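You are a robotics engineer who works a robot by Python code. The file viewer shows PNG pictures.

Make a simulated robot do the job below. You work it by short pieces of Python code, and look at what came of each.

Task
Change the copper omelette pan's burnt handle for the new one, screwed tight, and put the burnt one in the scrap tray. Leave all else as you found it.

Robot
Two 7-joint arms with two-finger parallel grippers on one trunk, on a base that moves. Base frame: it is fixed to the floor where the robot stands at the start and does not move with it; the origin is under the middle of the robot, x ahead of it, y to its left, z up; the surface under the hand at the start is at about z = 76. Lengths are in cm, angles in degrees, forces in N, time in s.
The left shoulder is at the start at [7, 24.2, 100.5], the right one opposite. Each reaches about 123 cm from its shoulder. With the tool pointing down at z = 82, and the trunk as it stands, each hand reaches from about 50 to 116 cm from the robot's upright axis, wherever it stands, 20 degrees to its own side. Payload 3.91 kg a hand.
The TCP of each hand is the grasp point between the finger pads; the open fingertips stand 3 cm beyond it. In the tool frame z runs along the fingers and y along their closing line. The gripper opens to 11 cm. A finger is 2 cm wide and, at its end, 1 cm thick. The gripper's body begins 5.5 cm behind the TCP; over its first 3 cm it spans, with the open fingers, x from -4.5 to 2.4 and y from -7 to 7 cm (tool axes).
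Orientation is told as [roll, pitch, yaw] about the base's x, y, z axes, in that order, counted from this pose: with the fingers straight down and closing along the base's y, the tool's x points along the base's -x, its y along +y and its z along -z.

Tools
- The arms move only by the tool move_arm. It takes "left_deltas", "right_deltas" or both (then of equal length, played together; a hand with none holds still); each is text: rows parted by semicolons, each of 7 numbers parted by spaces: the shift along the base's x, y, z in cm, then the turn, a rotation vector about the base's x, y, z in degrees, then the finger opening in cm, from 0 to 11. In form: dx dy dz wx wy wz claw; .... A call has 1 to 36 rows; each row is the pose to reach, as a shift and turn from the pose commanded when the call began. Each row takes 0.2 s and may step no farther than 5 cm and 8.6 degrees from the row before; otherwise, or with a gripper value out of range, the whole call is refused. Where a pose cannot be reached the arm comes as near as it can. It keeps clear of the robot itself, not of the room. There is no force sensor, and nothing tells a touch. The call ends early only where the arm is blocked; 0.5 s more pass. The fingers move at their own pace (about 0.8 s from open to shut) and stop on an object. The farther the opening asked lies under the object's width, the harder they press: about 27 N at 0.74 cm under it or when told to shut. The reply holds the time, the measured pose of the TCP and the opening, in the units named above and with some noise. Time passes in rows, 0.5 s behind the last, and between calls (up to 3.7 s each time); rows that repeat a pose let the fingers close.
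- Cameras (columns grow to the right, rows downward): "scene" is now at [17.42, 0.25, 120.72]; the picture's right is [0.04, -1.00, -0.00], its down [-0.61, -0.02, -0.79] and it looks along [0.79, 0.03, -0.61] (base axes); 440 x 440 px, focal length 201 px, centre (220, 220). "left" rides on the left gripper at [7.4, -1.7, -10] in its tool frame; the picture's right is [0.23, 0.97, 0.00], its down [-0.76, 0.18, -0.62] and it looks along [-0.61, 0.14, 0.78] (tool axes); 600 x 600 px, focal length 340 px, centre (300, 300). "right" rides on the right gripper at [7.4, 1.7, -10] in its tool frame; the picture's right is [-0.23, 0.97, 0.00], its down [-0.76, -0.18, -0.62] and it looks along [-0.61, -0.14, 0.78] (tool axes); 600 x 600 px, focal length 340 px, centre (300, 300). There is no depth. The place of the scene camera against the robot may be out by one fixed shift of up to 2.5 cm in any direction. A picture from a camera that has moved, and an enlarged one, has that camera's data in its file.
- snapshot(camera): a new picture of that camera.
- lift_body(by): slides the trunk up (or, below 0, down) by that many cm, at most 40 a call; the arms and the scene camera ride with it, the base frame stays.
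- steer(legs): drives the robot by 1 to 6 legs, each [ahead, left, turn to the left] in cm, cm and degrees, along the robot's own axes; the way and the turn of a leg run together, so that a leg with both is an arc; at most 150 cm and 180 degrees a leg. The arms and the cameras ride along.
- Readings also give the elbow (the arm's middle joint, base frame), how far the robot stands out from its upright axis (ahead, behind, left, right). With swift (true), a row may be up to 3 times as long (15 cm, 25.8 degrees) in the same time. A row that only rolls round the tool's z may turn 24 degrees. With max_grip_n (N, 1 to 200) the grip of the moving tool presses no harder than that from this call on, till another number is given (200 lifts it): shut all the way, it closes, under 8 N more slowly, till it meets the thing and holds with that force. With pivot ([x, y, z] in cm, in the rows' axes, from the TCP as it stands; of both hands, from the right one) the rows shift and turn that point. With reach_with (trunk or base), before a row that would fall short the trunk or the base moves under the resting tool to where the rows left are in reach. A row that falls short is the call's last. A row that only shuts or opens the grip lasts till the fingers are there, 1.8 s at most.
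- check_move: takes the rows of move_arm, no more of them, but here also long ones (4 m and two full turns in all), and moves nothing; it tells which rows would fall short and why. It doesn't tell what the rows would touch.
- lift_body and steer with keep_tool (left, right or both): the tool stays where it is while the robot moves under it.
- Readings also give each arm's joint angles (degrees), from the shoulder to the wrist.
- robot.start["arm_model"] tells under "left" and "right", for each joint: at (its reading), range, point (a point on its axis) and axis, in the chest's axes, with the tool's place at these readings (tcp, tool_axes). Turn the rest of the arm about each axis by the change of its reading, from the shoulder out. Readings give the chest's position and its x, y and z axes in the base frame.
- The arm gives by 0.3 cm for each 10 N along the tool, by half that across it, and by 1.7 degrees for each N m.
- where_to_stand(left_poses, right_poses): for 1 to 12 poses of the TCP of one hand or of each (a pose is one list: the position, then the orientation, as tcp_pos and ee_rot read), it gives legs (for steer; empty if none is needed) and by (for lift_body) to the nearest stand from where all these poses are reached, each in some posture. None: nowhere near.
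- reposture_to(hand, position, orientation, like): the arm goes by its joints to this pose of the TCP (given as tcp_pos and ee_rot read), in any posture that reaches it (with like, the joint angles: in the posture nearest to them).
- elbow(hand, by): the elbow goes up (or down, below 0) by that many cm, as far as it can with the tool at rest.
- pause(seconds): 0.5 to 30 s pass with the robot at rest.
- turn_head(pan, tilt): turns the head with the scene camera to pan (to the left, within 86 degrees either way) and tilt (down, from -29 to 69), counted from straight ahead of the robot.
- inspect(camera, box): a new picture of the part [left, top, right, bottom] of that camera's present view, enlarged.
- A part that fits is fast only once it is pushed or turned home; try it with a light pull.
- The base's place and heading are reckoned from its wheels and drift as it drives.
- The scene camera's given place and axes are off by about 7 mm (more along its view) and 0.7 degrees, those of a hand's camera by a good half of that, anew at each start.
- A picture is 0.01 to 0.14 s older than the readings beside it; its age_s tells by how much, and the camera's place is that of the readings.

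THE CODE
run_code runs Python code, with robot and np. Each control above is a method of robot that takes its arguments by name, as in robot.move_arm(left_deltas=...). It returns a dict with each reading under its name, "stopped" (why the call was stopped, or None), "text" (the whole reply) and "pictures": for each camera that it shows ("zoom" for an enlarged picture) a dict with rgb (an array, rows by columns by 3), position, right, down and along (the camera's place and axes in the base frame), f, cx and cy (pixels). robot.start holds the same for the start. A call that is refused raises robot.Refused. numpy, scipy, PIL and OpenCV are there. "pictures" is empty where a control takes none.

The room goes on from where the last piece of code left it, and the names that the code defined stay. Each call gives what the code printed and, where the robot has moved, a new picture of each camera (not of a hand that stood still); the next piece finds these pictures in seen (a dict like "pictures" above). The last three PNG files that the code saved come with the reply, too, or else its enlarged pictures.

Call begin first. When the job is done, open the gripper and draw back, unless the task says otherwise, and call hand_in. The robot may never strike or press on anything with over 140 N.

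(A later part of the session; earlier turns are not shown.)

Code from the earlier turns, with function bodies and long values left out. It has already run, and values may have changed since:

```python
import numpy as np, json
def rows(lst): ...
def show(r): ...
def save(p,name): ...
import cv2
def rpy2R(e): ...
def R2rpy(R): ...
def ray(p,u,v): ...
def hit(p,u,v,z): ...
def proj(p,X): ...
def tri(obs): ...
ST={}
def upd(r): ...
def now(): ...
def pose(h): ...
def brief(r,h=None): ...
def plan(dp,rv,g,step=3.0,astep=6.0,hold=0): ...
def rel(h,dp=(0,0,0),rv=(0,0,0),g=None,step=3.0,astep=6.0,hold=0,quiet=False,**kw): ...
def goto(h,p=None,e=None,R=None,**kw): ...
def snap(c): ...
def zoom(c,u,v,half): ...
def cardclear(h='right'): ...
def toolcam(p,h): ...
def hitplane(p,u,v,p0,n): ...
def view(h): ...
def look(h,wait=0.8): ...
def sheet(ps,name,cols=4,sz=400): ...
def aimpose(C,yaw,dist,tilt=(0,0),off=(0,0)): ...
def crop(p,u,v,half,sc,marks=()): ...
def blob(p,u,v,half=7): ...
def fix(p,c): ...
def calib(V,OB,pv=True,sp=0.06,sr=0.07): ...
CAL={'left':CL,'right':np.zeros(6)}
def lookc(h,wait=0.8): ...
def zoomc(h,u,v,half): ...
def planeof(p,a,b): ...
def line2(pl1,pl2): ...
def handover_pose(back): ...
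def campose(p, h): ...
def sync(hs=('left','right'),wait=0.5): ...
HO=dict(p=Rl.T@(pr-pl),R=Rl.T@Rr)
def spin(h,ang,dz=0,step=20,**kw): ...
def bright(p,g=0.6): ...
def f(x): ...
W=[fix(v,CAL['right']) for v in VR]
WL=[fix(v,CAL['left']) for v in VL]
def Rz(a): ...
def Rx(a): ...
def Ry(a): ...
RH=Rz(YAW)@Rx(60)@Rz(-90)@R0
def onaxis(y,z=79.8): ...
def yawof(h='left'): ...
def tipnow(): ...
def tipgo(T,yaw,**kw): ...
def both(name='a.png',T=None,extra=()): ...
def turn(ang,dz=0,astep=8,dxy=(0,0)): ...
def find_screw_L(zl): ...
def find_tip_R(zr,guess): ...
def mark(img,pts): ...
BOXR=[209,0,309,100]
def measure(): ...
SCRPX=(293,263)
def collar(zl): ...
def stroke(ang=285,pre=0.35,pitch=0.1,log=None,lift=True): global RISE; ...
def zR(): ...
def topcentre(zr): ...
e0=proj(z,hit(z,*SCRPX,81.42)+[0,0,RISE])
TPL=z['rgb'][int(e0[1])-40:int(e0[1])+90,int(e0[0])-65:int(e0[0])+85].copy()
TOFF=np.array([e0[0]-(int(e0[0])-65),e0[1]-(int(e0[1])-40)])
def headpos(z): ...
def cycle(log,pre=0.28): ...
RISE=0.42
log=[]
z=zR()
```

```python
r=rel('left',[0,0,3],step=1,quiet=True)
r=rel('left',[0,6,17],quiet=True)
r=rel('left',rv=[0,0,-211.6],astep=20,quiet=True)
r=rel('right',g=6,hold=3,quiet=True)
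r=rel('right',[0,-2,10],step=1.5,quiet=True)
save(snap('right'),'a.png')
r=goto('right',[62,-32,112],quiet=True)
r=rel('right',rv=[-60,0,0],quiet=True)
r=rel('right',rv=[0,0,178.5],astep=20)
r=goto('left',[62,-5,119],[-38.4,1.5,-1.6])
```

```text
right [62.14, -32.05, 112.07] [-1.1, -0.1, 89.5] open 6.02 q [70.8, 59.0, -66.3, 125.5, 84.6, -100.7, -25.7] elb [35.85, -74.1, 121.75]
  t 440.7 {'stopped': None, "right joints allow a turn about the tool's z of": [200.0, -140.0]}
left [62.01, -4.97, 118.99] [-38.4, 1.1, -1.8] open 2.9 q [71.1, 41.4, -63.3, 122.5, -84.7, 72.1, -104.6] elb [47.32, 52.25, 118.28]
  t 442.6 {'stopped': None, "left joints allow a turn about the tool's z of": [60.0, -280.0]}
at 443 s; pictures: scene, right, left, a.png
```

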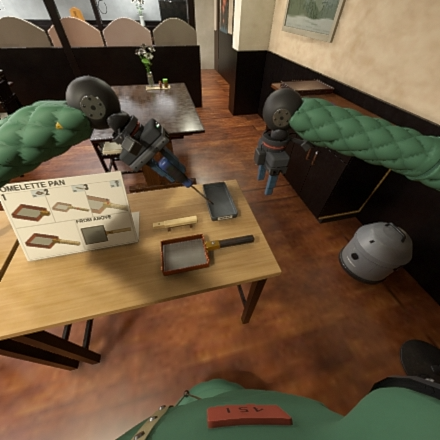

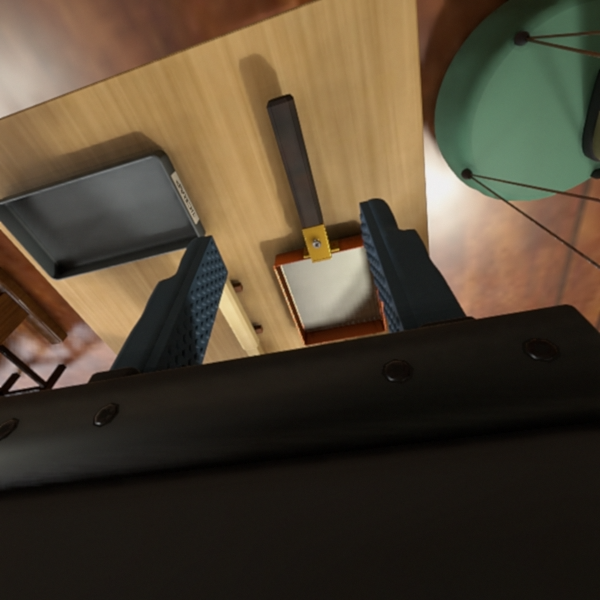

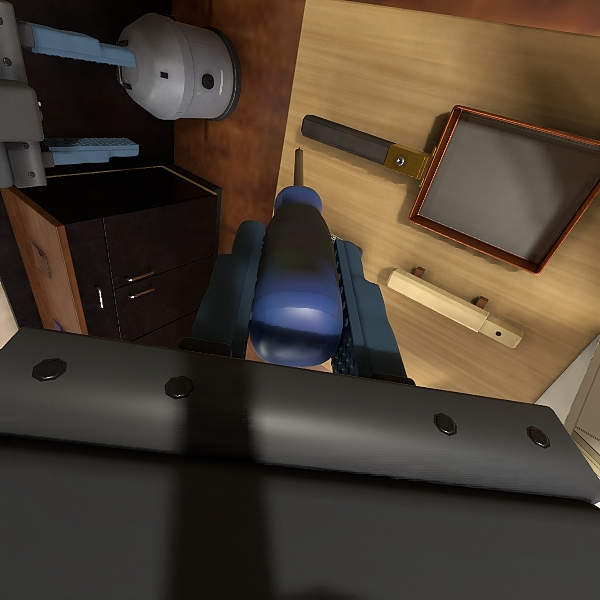

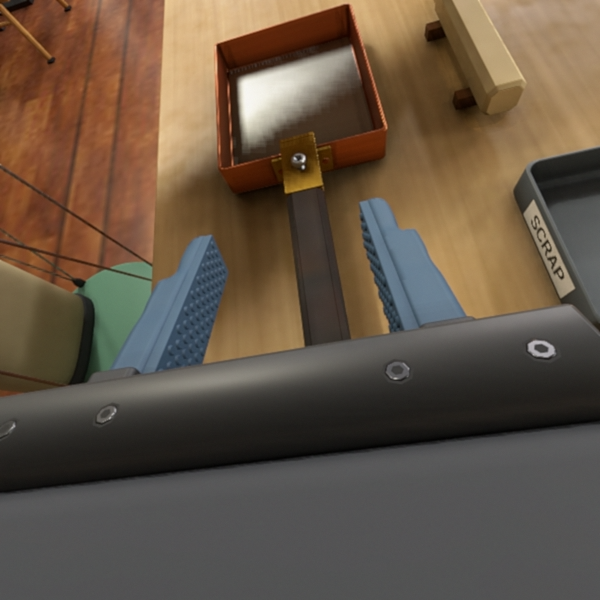

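```python
print(HO)
sync();pl,Rl=pose('left')
pT=pl+Rl@(HO['p']+[0.15,0,0]);RT=Rl@HO['R'];print(pT,R2rpy(RT))
r=goto('right',[62,-26,124],quiet=True)
r=goto('right',pT-RT[:,2]*10,R=RT,g=7)
sync();r=goto('right',pT-RT[:,2]*3,R=RT,step=1.5,quiet=True)
sync();r=goto('right',pT,R=RT,step=1)
```

```text
{'p': array([-0.016, -2.136,  4.441]), 'R': array([[-0.04 ,  0.999,  0.002],
       [-0.117, -0.007,  0.993],
       [ 0.992,  0.04 ,  0.117]])}
[ 61.721  -9.471 116.951] [ -0.259 -45.028  90.245]
right [61.73, -16.76, 124.11] [-0.7, -44.7, 90.4] open 6.99 q [71.4, 55.2, -59.3, 125.2, 106.4, -66.8, -23.9] elb [38.69, -72.21, 122.33]
  t 446.6 {'stopped': None, "right joints allow a turn about the tool's z of": [200.0, -150.0]}
right [61.66, -9.31, 117.0] [-0.5, -45.1, 90.7] open 6.99 q [68.0, 48.3, -64.7, 125.1, 96.4, -62.1, -19.8] elb [42.54, -67.81, 118.47]
  t 450.1 {'stopped': None, "right joints allow a turn about the tool's z of": [190.0, -150.0]}
at 450 s; pictures: scene, right
```

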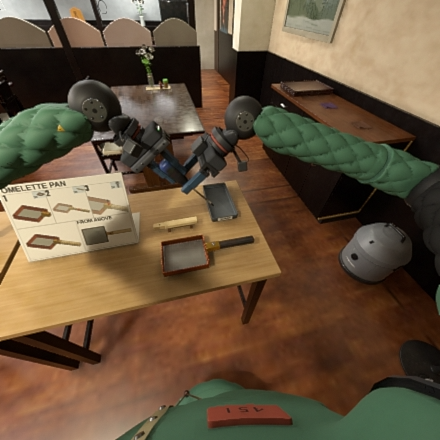

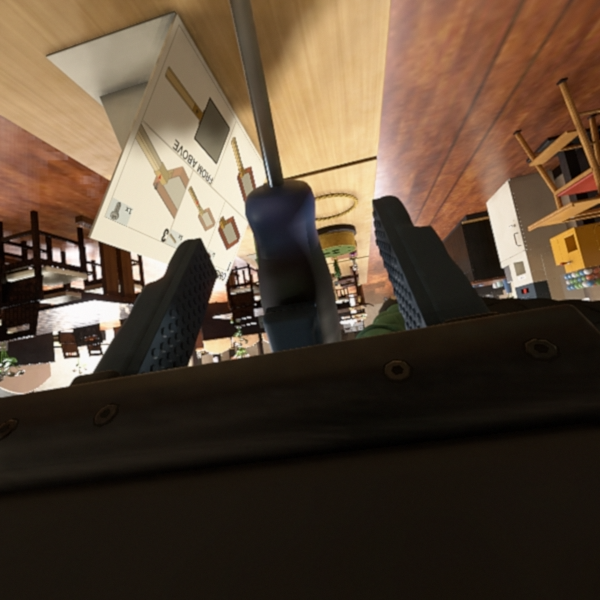

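```python
r=rel('right',g=0,hold=3)
if 2.6<r['right_opening']<3.3:
    r=rel('left',g=6,hold=3,quiet=True)
    r=rel('left',-Rl[:,2]*10,step=1.5,quiet=True)
    r=goto('left',[55,42,128],[0,0,0])
```

```text
right [61.65, -9.35, 117.01] [-0.2, -45.1, 90.7] open 2.88 q [68.0, 48.3, -64.6, 125.0, 96.4, -62.1, -19.8] elb [42.54, -67.81, 118.47]
  t 451.4 {'stopped': None, "right joints allow a turn about the tool's z of": [190.0, -150.0]}
left [54.95, 42.2, 128.01] [-0.3, 0.4, 0.0] open 6.01 q [76.6, 81.4, -55.8, 124.0, -79.5, 108.3, -136.2] elb [17.5, 71.89, 130.96]
  t 458.7 {'stopped': None, "left joints allow a turn about the tool's z of": [30.0, -300.0]}
at 459 s; pictures: scene, right, left
```

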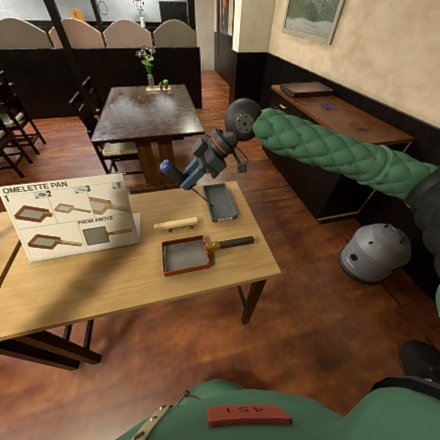

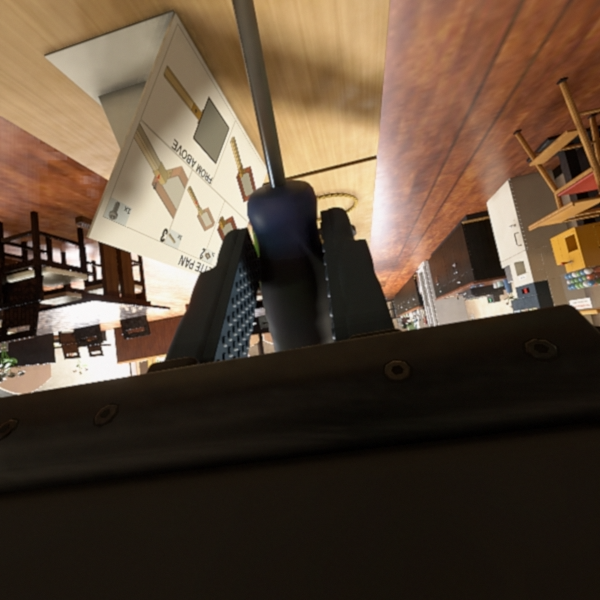

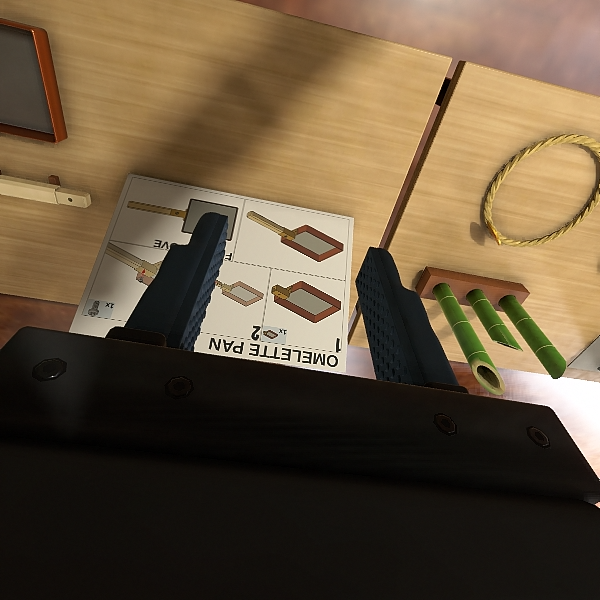

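```python
r=goto('right',[58,5,108],[0,0,90],quiet=True)
r=goto('right',[58,27,92],[0,0,90])
sync(['right']);r=goto('right',[58,27,81.5],R=Rx(-1.3)@rpy2R([0,0,90]),step=1.5)
sync(['right']);r=goto('right',[58,27,79.45],step=0.4)
```

```text
right [58.22, 26.6, 92.11] [0.1, -0.2, 89.7] open 2.88 q [72.8, -2.1, -94.2, 91.2, 72.4, -86.5, 4.8] elb [57.66, -24.1, 115.7]
  t 463.7 {'stopped': None, "right joints allow a turn about the tool's z of": [190.0, -170.0]}
right [57.96, 27.1, 81.48] [0.1, 1.0, 90.1] open 2.88 q [67.6, -3.9, -99.5, 84.5, 67.8, -81.4, 2.1] elb [55.33, -22.15, 110.87]
  t 466.4 {'stopped': None, "right joints allow a turn about the tool's z of": [190.0, -170.0]}
right [58.1, 27.24, 79.54] [0.1, 1.4, 90.1] open 2.88 q [66.5, -4.4, -100.3, 82.8, 67.0, -80.6, 1.3] elb [55.14, -21.64, 109.62]
  t 468.5 {'stopped': None, "right joints allow a turn about the tool's z of": [190.0, -170.0]}
at 469 s; pictures: scene, right
```

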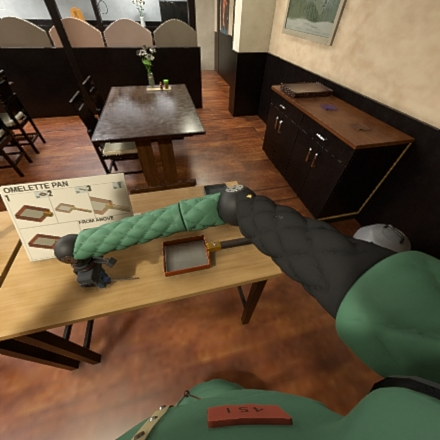

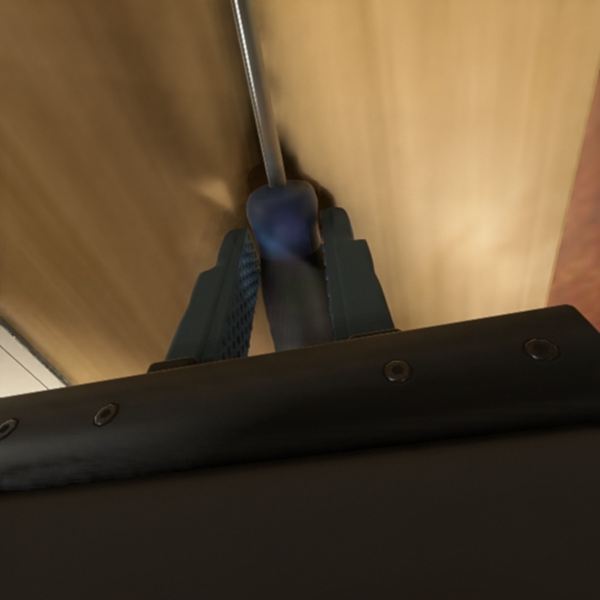

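```python
r=rel('right',[0,0,-0.2],quiet=True)
s=sync(['right']);SD_PARK=(s['right']['tcp'],s['right']['R']);print(SD_PARK[0])
r=rel('right',g=3.6,hold=2,quiet=True)
r=rel('right',g=6.5,hold=2,quiet=True)
save(snap('right'),'a.png')
r=rel('right',[0,0,14],step=2)
PK=sync(['right'])['right']
```

```text
[58.049 26.977 79.479]
right [58.14, 27.15, 93.3] [-0.2, 1.4, 90.2] open 6.49 q [74.2, -3.2, -94.3, 90.7, 73.6, -88.1, 4.7] elb [57.99, -22.89, 116.55]
  t 473.5 {'stopped': None, "right joints allow a turn about the tool's z of": [180.0, -170.0]}
at 474 s; pictures: scene, right, a.png
```

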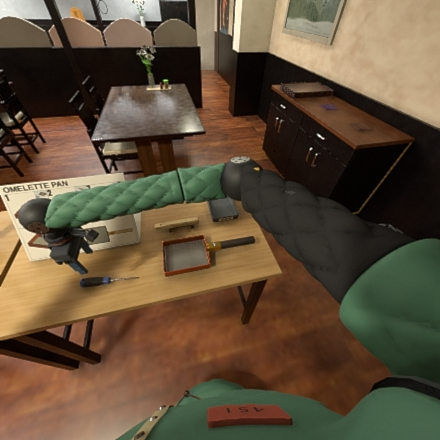

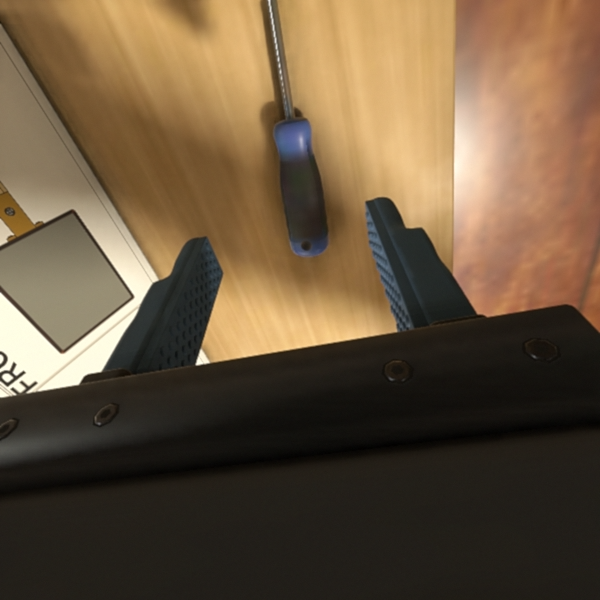

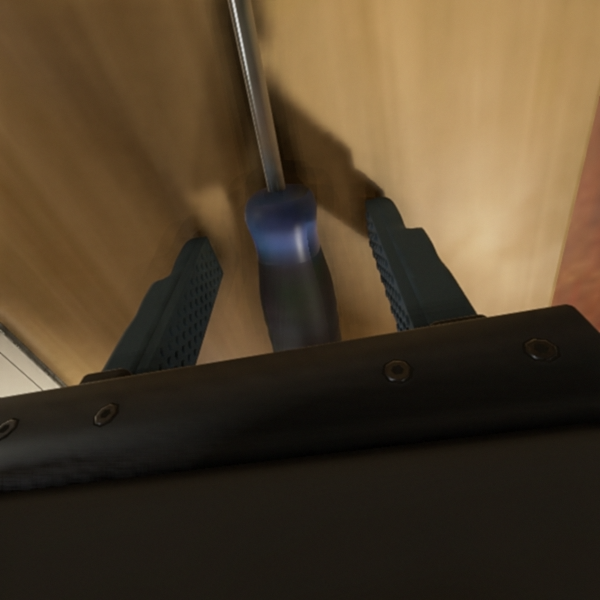

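```python
r=goto('right',[62,5,104],[0,0,90],g=8,quiet=True)
NV=[]
for p,e in [([79,-4,96],[0,0,90]),([79,-2,92],[0,0,0]),([70,-3,90],[0,-20,0])]:
    r=goto('right',p,e,quiet=True);NV.append(sync(['right'])['right'])
sheet(NV,'a.png',3,600)
```

```text
at 485 s; pictures: scene, right, a.png
```

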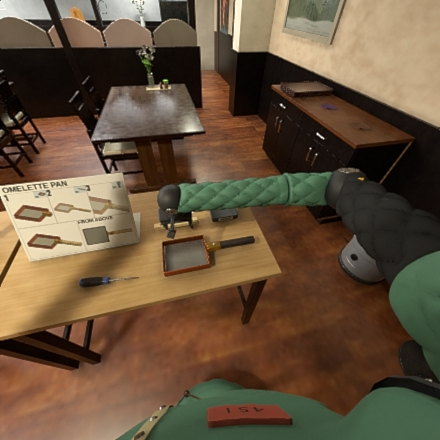

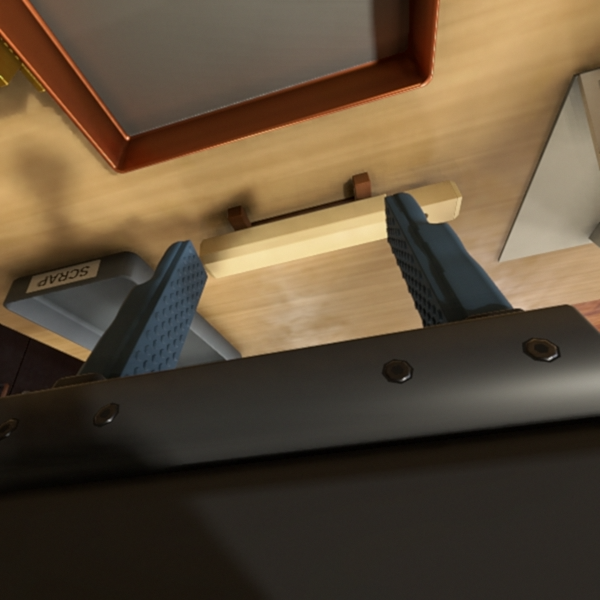

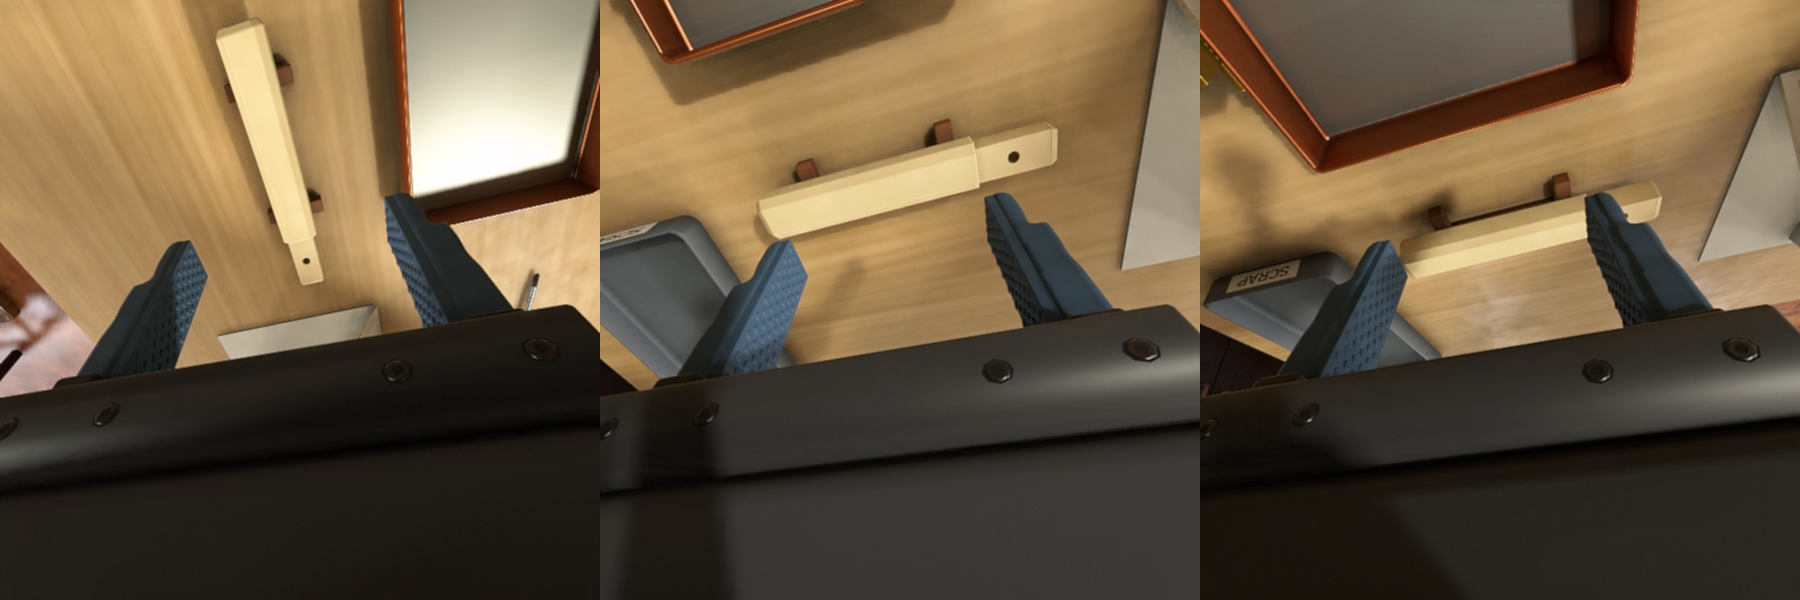

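```python
NZ=[]
Hc=np.array([80.15,5.6,79.3])
for p,e in [([80,3,90],[0,0,0]),([80,6,92],[0,0,90]),([80,4,94],[0,0,-90])]:
    r=goto('right',p,e,quiet=True);v=sync(['right'])['right'];NV.append(v)
    u=proj(v,Hc);NZ.append(zoomc('right',u[0],u[1],70))
sheet(NZ+NV[3:],'a.png',3,600)
```

```text
at 498 s; pictures: scene, right, a.png
```

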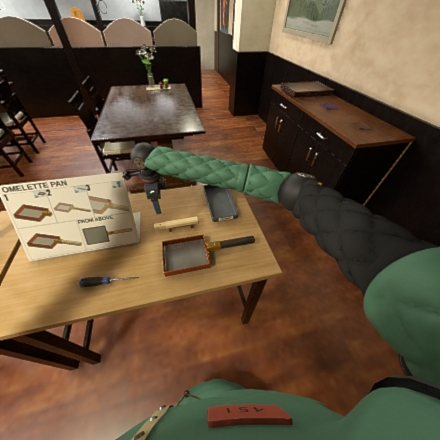

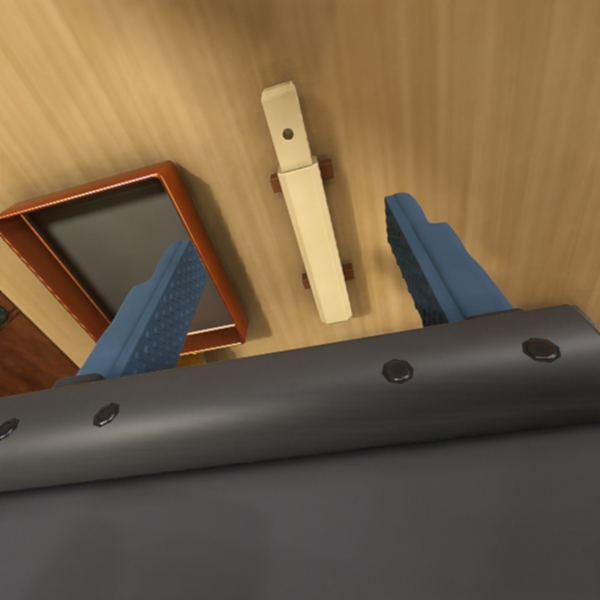

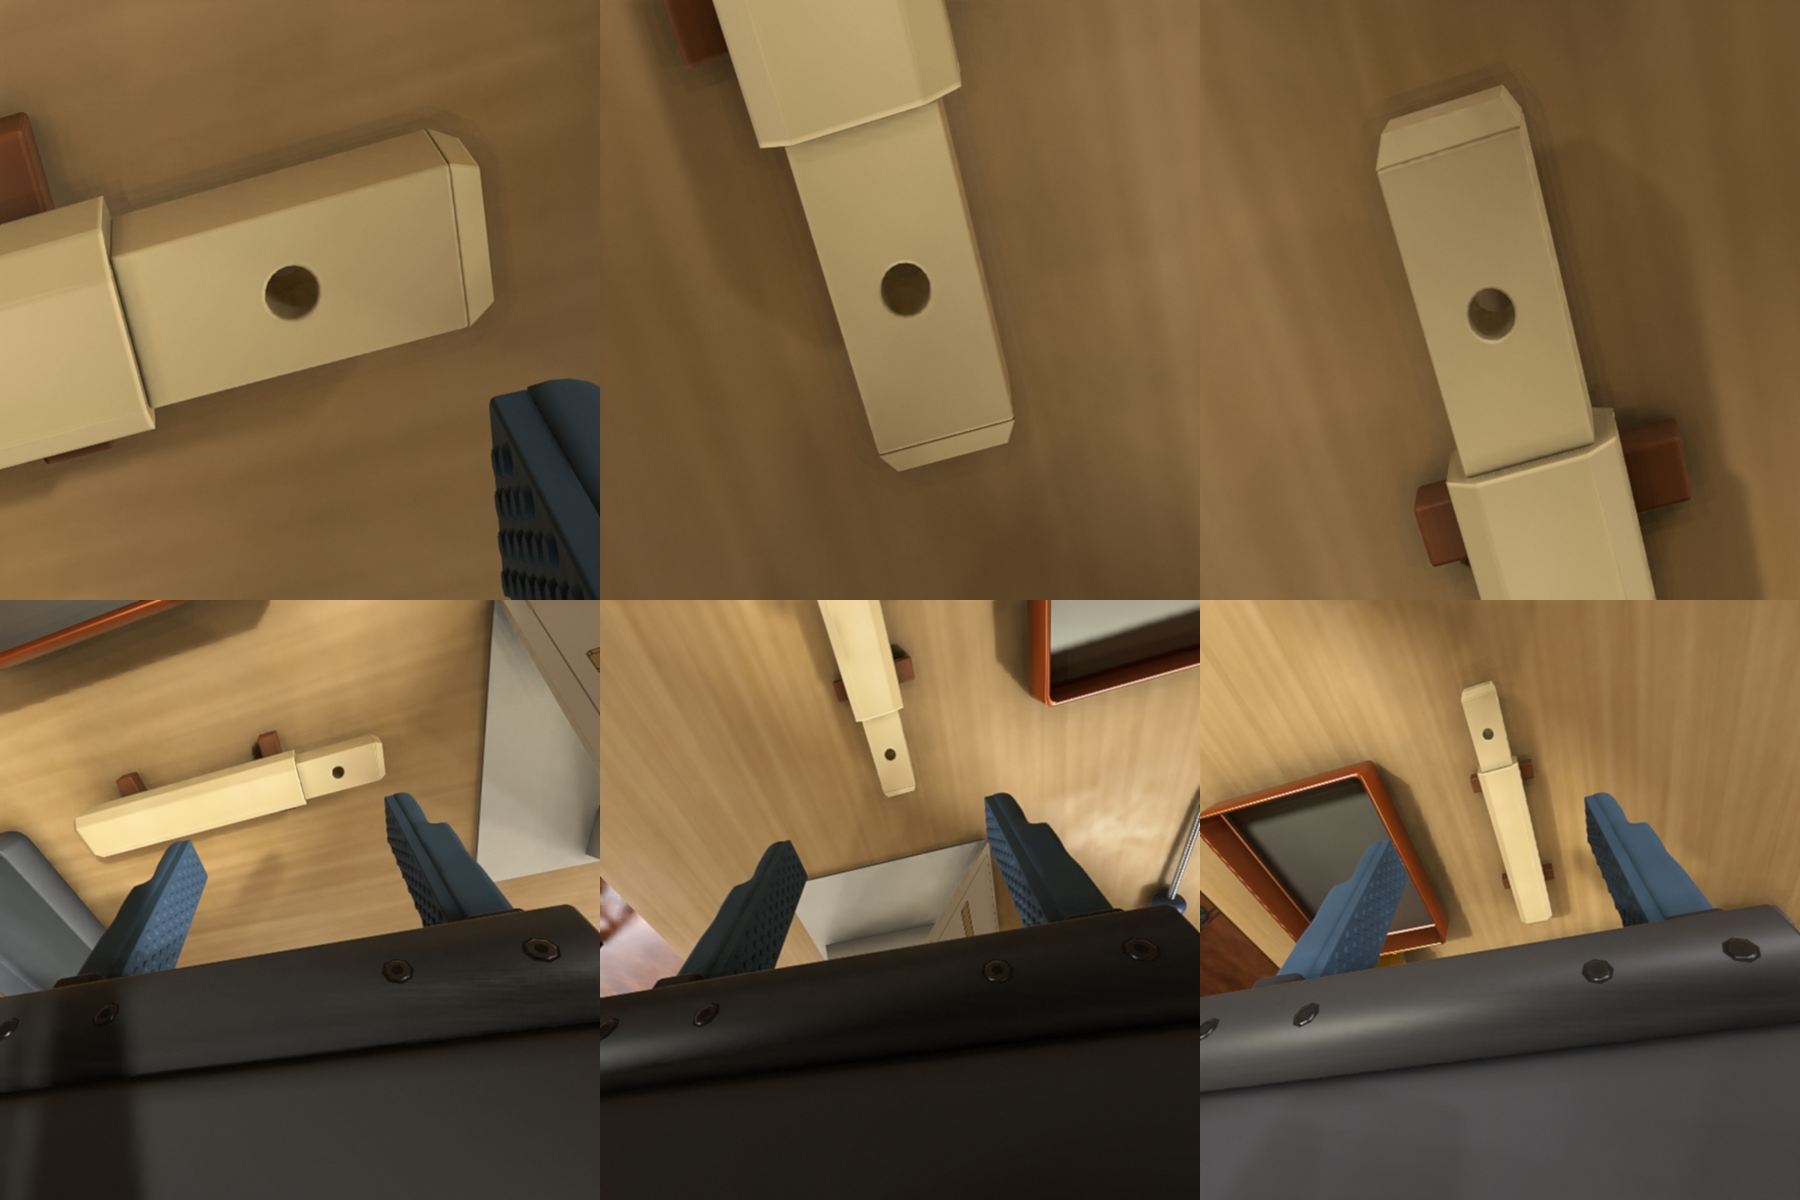

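```python
Hh,e=tri([(NZ[0],292,292),(NZ[1],306,289),(NZ[2],291,315)]);print('hole',Hh,e)
Tn,e=tri([(NZ[0],449,163),(NZ[1],411,418),(NZ[2],179,172)]);print('tenon near top corner',Tn,e)
Tf,e=tri([(NZ[0],469,326),(NZ[1],280,455),(NZ[2],320,126)]);print('tenon far top corner',Tf,e)
zt=Hh[2]
print('root near',hit(NZ[0],113,262,zt),hit(NZ[2],266,476,zt),'far',hit(NZ[0],149,407,zt),hit(NZ[2],392,441,zt))
print('tenon near bottom',hitplane(NZ[0],427,129,Tn,np.array([1,0,0.])))
print('end top',hit(NZ[1],298,470,zt-0.2),hit(NZ[1],409,442,zt-0.2))
for v,uv in[(NV[0],[(216,38),(264,24),(284,243),(316,234)]),(NV[5],[(326,324),(352,318),(279,175),(318,163)])]:
    print([hit(v,*q,zt-0.15) for q in uv])
print('rest',[hit(NV[0],*q,77.3) for q in[(224,88),(293,70),(268,214),(322,200)]])
print('tray',[hit(W[5],u*1.5,w*1.5,78.5) for u,w in[(33,128),(122,158),(24,232)]])
print('tray',[hit(WL[9],u*1.5,w*1.5,78.5) for u,w in[(238,185),(228,238),(372,228)]])
```

```text
hole [79.992  5.469 79.383] [array([-4.4,  1.9]), array([2.9, 1.9]), array([ 1. , -2.3])]
tenon near top corner [78.86   7.726 79.323] [array([-5.7,  4. ]), array([3.9, 1.4]), array([ 0.6, -3.7])]
tenon far top corner [81.02   7.804 79.368] [array([-4.1,  1.4]), array([2.3, 1.8]), array([ 1. , -2.1])]
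root near [79.028  3.226 79.383] [78.952  3.15  79.383] far [81.129  3.249 79.383] [81.104  3.23  79.383]
tenon near bottom [78.86   7.81  77.368]
end top [80.856  8.143 79.183] [79.029  8.11  79.183]
[array([ 81.878, -11.569,  79.233]), array([ 78.787, -11.535,  79.233]), array([81.461,  3.261, 79.233]), array([78.534,  3.054, 79.233])]
[array([ 79.346, -12.131,  79.233]), array([ 81.95 , -11.917,  79.233]), array([78.666,  2.954, 79.233]), array([81.559,  3.142, 79.233])]
rest [array([82.754, -8.828, 77.3  ]), array([77.683, -8.736, 77.3  ]), array([82.431,  1.126, 77.3  ]), array([77.489,  0.969, 77.3  ])]
tray [array([ 78.722, -30.984,  78.5  ]), array([ 77.73 , -19.562,  78.5  ]), array([106.174, -30.833,  78.5  ])]
tray [array([ 78.215, -17.764,  78.5  ]), array([ 80.723, -31.477,  78.5  ]), array([108.631, -21.679,  78.5  ])]
at 498 s; pictures: none, as the robot has not moved
```

```python
NEWH=dict(hole=Hh)
r=rel('right',[-4,-14,6],quiet=True)
r=goto('right',[64,-34,98],quiet=True)
r=goto('right',[64,-31,87],R=RH,g=6)
r=goto('left',[60,5,110],[0,0,0],g=2.4,quiet=True)
r=goto('left',[63.6,-16.2,96],[0,0,1.5],quiet=True)
sync();r=goto('left',[63.6,-16.2,86.2],[0,0,1.5],step=1.5)
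s=sync();SC=np.array([63.63,-16.2,81.85])
u=proj(s['left'],SC);zl=zoomc('left',u[0],u[1],60);u=proj(s['right'],SC);zr=zoomc('right',u[0],u[1]-10,60)
pl,Rl=pose('left');g=ST['left_opening']/2
cor=[pl+Rl@np.array([a,b*g,3]) for a in(-1,1) for b in(-1,1)]
sheet([mark(bright(z,0.7),[proj(z,SC)]+[proj(z,c) for c in cor]) for z in(zl,zr)],'a.png',2,600);print(pl)
```

```text
right [63.89, -31.13, 87.1] [-0.1, 59.7, -89.0] open 6.01 q [32.5, 60.9, -55.7, 105.0, 121.2, -52.1, 99.7] elb [23.81, -75.38, 108.09]
  t 505.0 {'stopped': None, "right joints allow a turn about the tool's z of": [80.0, -280.0]}
left [63.79, -16.11, 86.0] [-0.2, -0.3, 1.6] open 2.4 q [62.0, 19.3, -85.8, 102.2, -117.6, 89.8, -96.5] elb [52.29, 33.33, 107.24]
  t 513.7 {'stopped': None, "left joints allow a turn about the tool's z of": [80.0, -290.0]}
[ 63.717 -16.107  86.136]
at 514 s; pictures: scene, right, left, a.png
```

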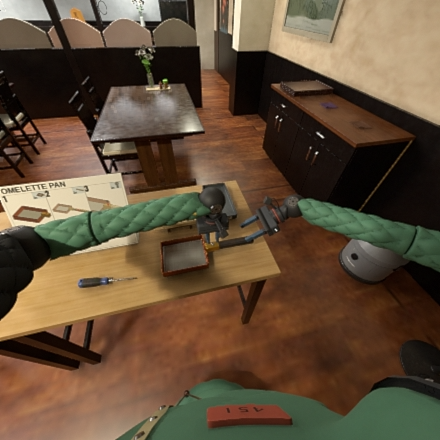

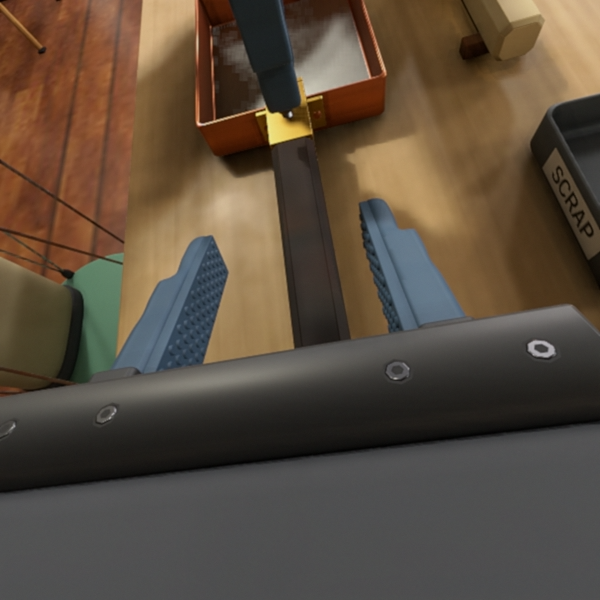

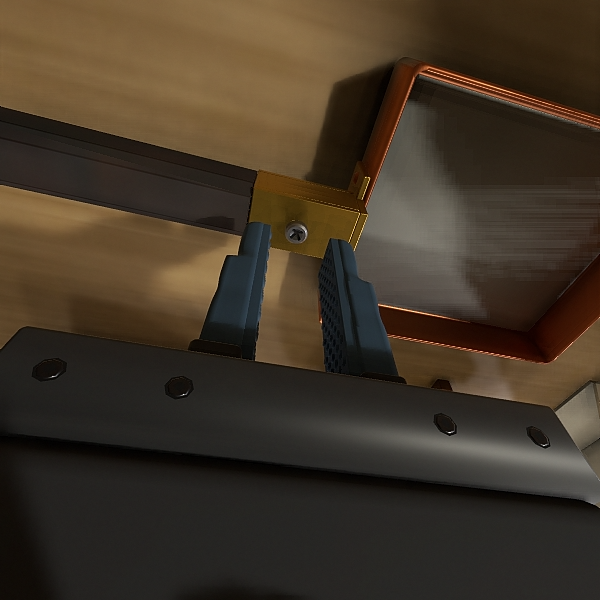

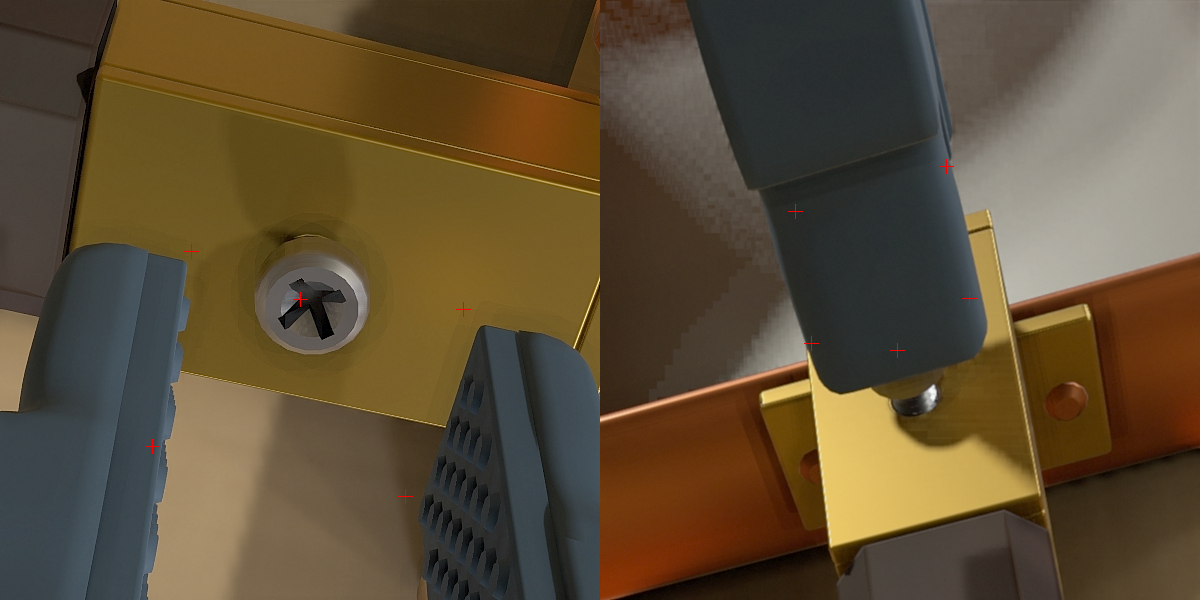

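```python
def viewS(T,name='a.png',marks=(),hl=60,hr=50,dv=-5):
    s=sync()
    u=proj(s['left'],T);zl=zoomc('left',u[0],u[1],hl);u=proj(s['right'],T);zr=zoomc('right',u[0],u[1]+dv,hr)
    u=proj(snap('scene'),T);zs=zoom('scene',u[0],u[1],25)
    sheet([mark(bright(z,0.7),[proj(z,m) for m in marks]) for z in(zl,zr)]+[bright(zs,0.7)],name,3,600)
    print('L',np.array(ST['left_tcp_pos']),np.array(ST['left_ee_rot']),ST['left_opening'],'R',np.array(ST['right_tcp_pos']),np.array(ST['right_ee_rot']),ST['right_opening'])
    return zl,zr,zs
r=rel('left',[-0.08,-0.06,-1.75],step=0.35,quiet=True)
zl,zr,zs=viewS(SC)
```

```text
L [ 63.654 -16.169  84.324] [-0.2   -0.232  1.518] 2.4 R [ 63.8   -31.249  86.884] [ -0.195  59.93  -88.881] 6.01
at 516 s; pictures: scene, left, a.png
```

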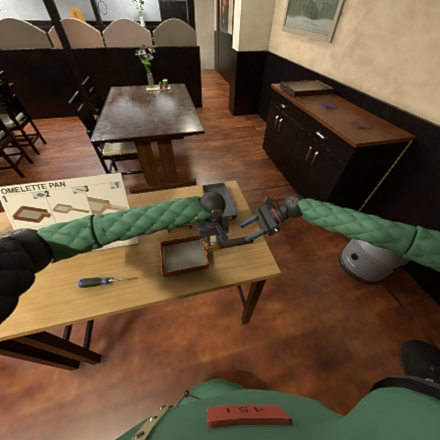

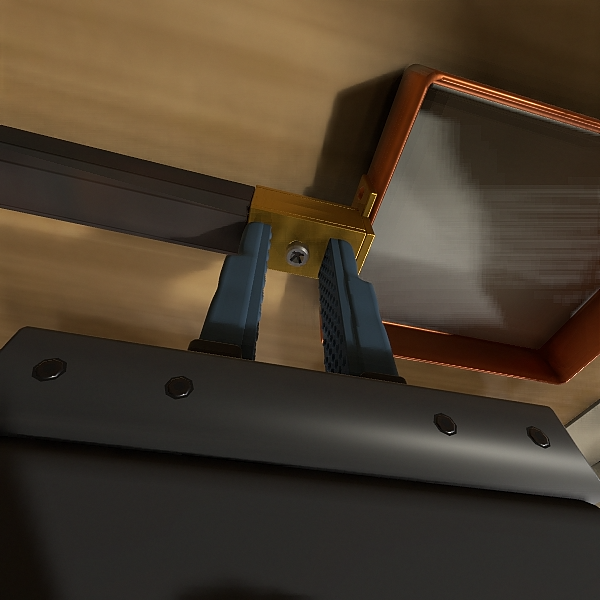

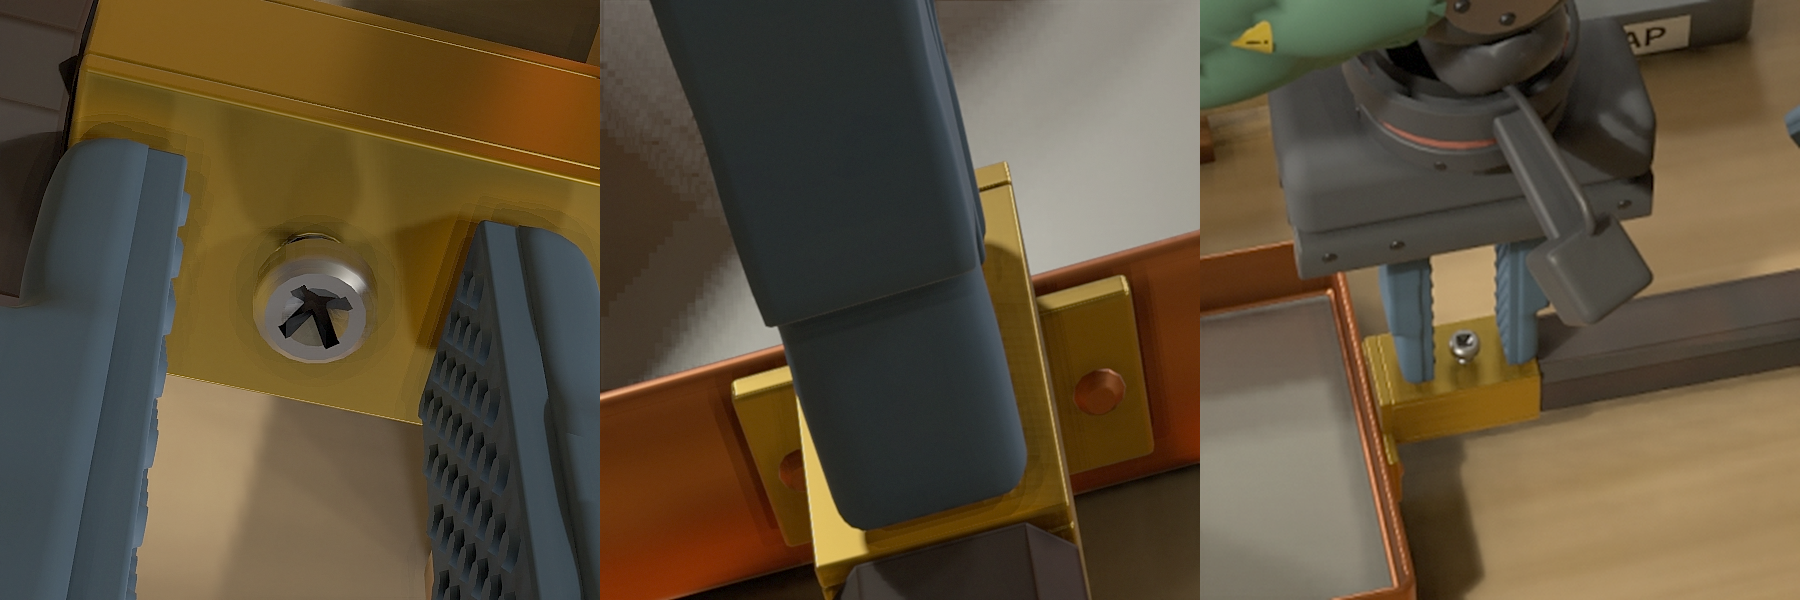

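```python
r=rel('left',g=1.5,hold=2,quiet=True)
r=rel('left',g=0,hold=5,max_grip_n=15,quiet=True)
zl0,zr0,zs0=viewS(SC,'a.png')
SCPICK=pose('left')
r=rel('left',[0,0,0.5],step=0.15,quiet=True)
zl,zr,zs=viewS(SC,'b.png')
```

```text
L [ 63.582 -16.134  84.359] [ 0.002 -0.071  1.598] 0.98 R [ 63.8   -31.248  86.884] [ -0.197  59.932 -88.886] 6.01
L [ 63.581 -16.077  84.826] [-0.103 -0.144  1.721] 0.98 R [ 63.8   -31.257  86.895] [ -0.196  59.935 -88.885] 6.01
at 522 s; pictures: scene, left, a.png, b.png
```

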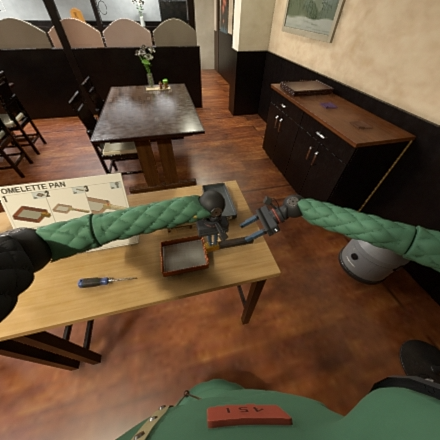

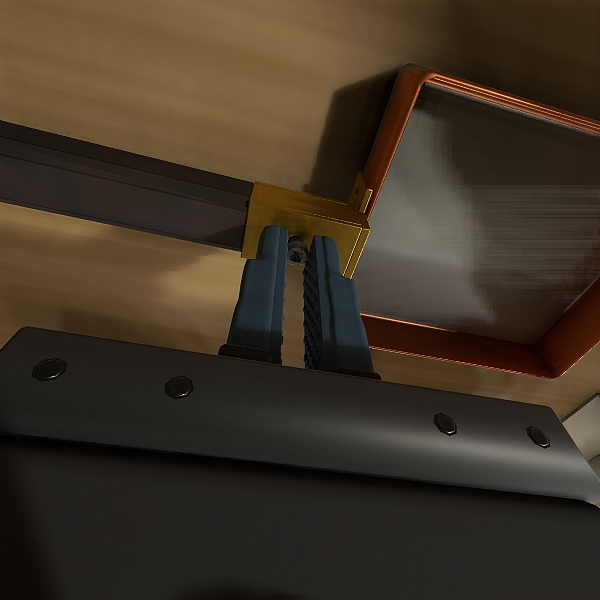

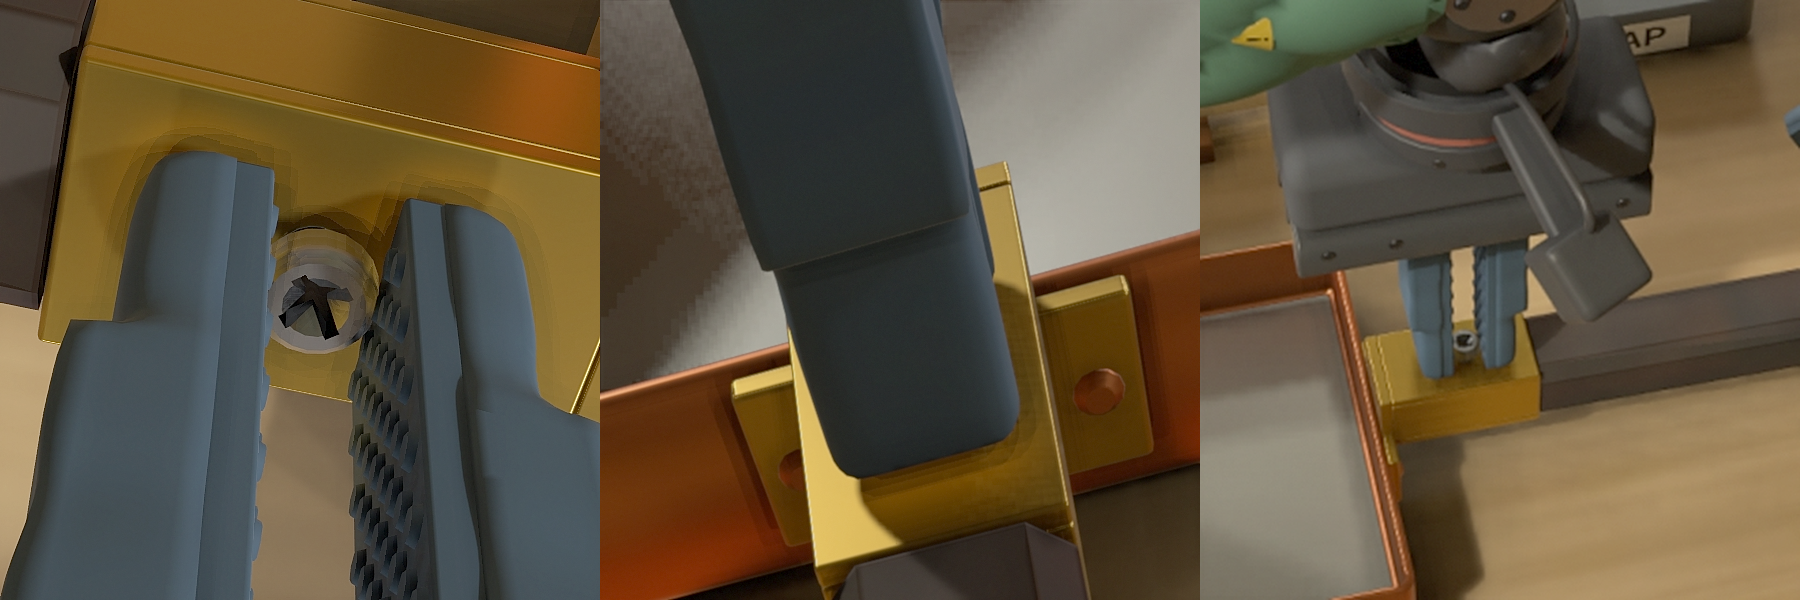

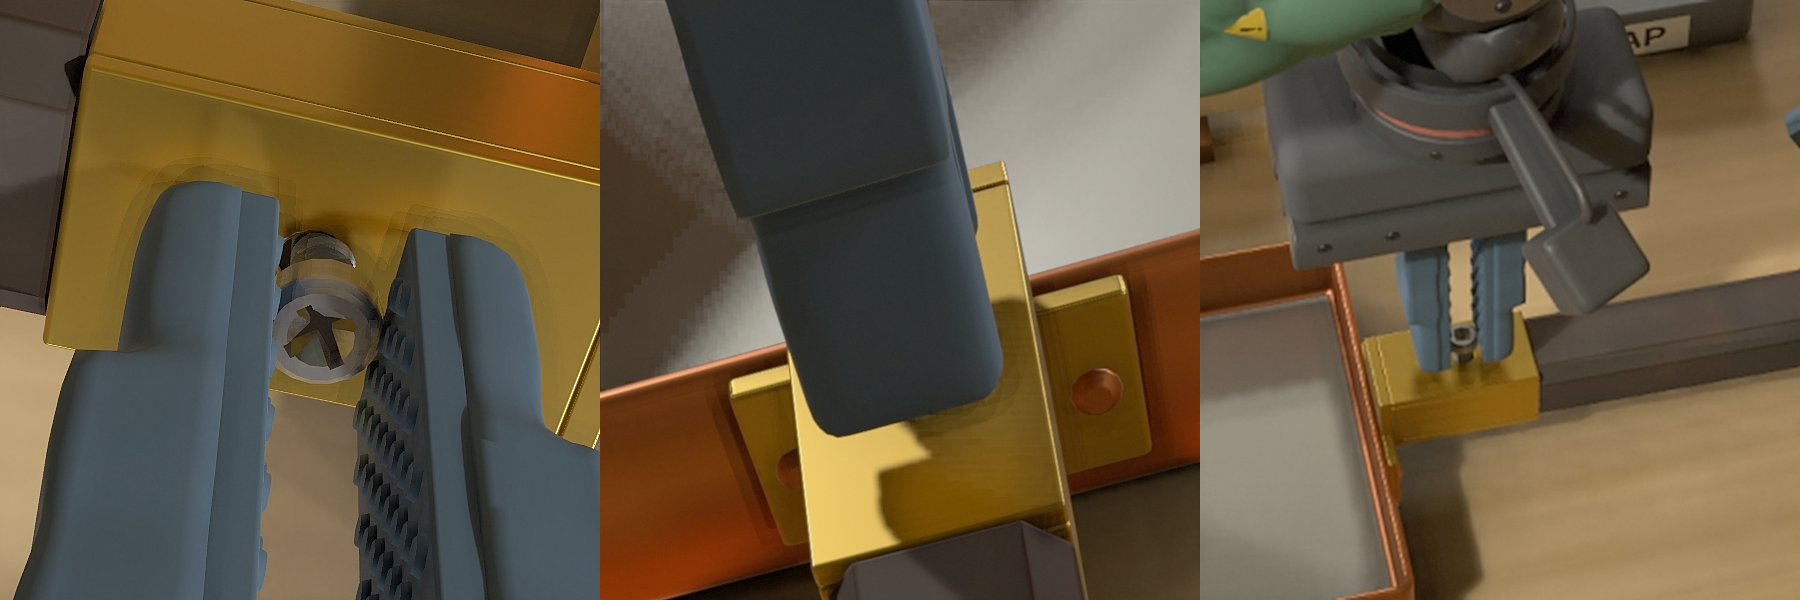

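```python
ZL05=zl
r=rel('left',[0,0,0.5],step=0.15,quiet=True)
ZL10,_,_=viewS(SC,'a.png')
r=rel('left',[0,0,1.5],step=0.3,quiet=True)
zl,zr,zs=viewS(SC,'b.png');ZL25=zl;ZR25=zr;P25=pose('left')
```

```text
L [ 63.63  -16.086  85.401] [ 0.052 -0.074  1.67 ] 0.98 R [ 63.808 -31.257  86.885] [ -0.205  59.938 -88.887] 6.01
L [ 63.697 -16.206  87.036] [ 0.112 -0.102  1.593] 0.98 R [ 63.8   -31.248  86.894] [ -0.197  59.932 -88.886] 6.01
at 525 s; pictures: scene, left, a.png, b.png
```

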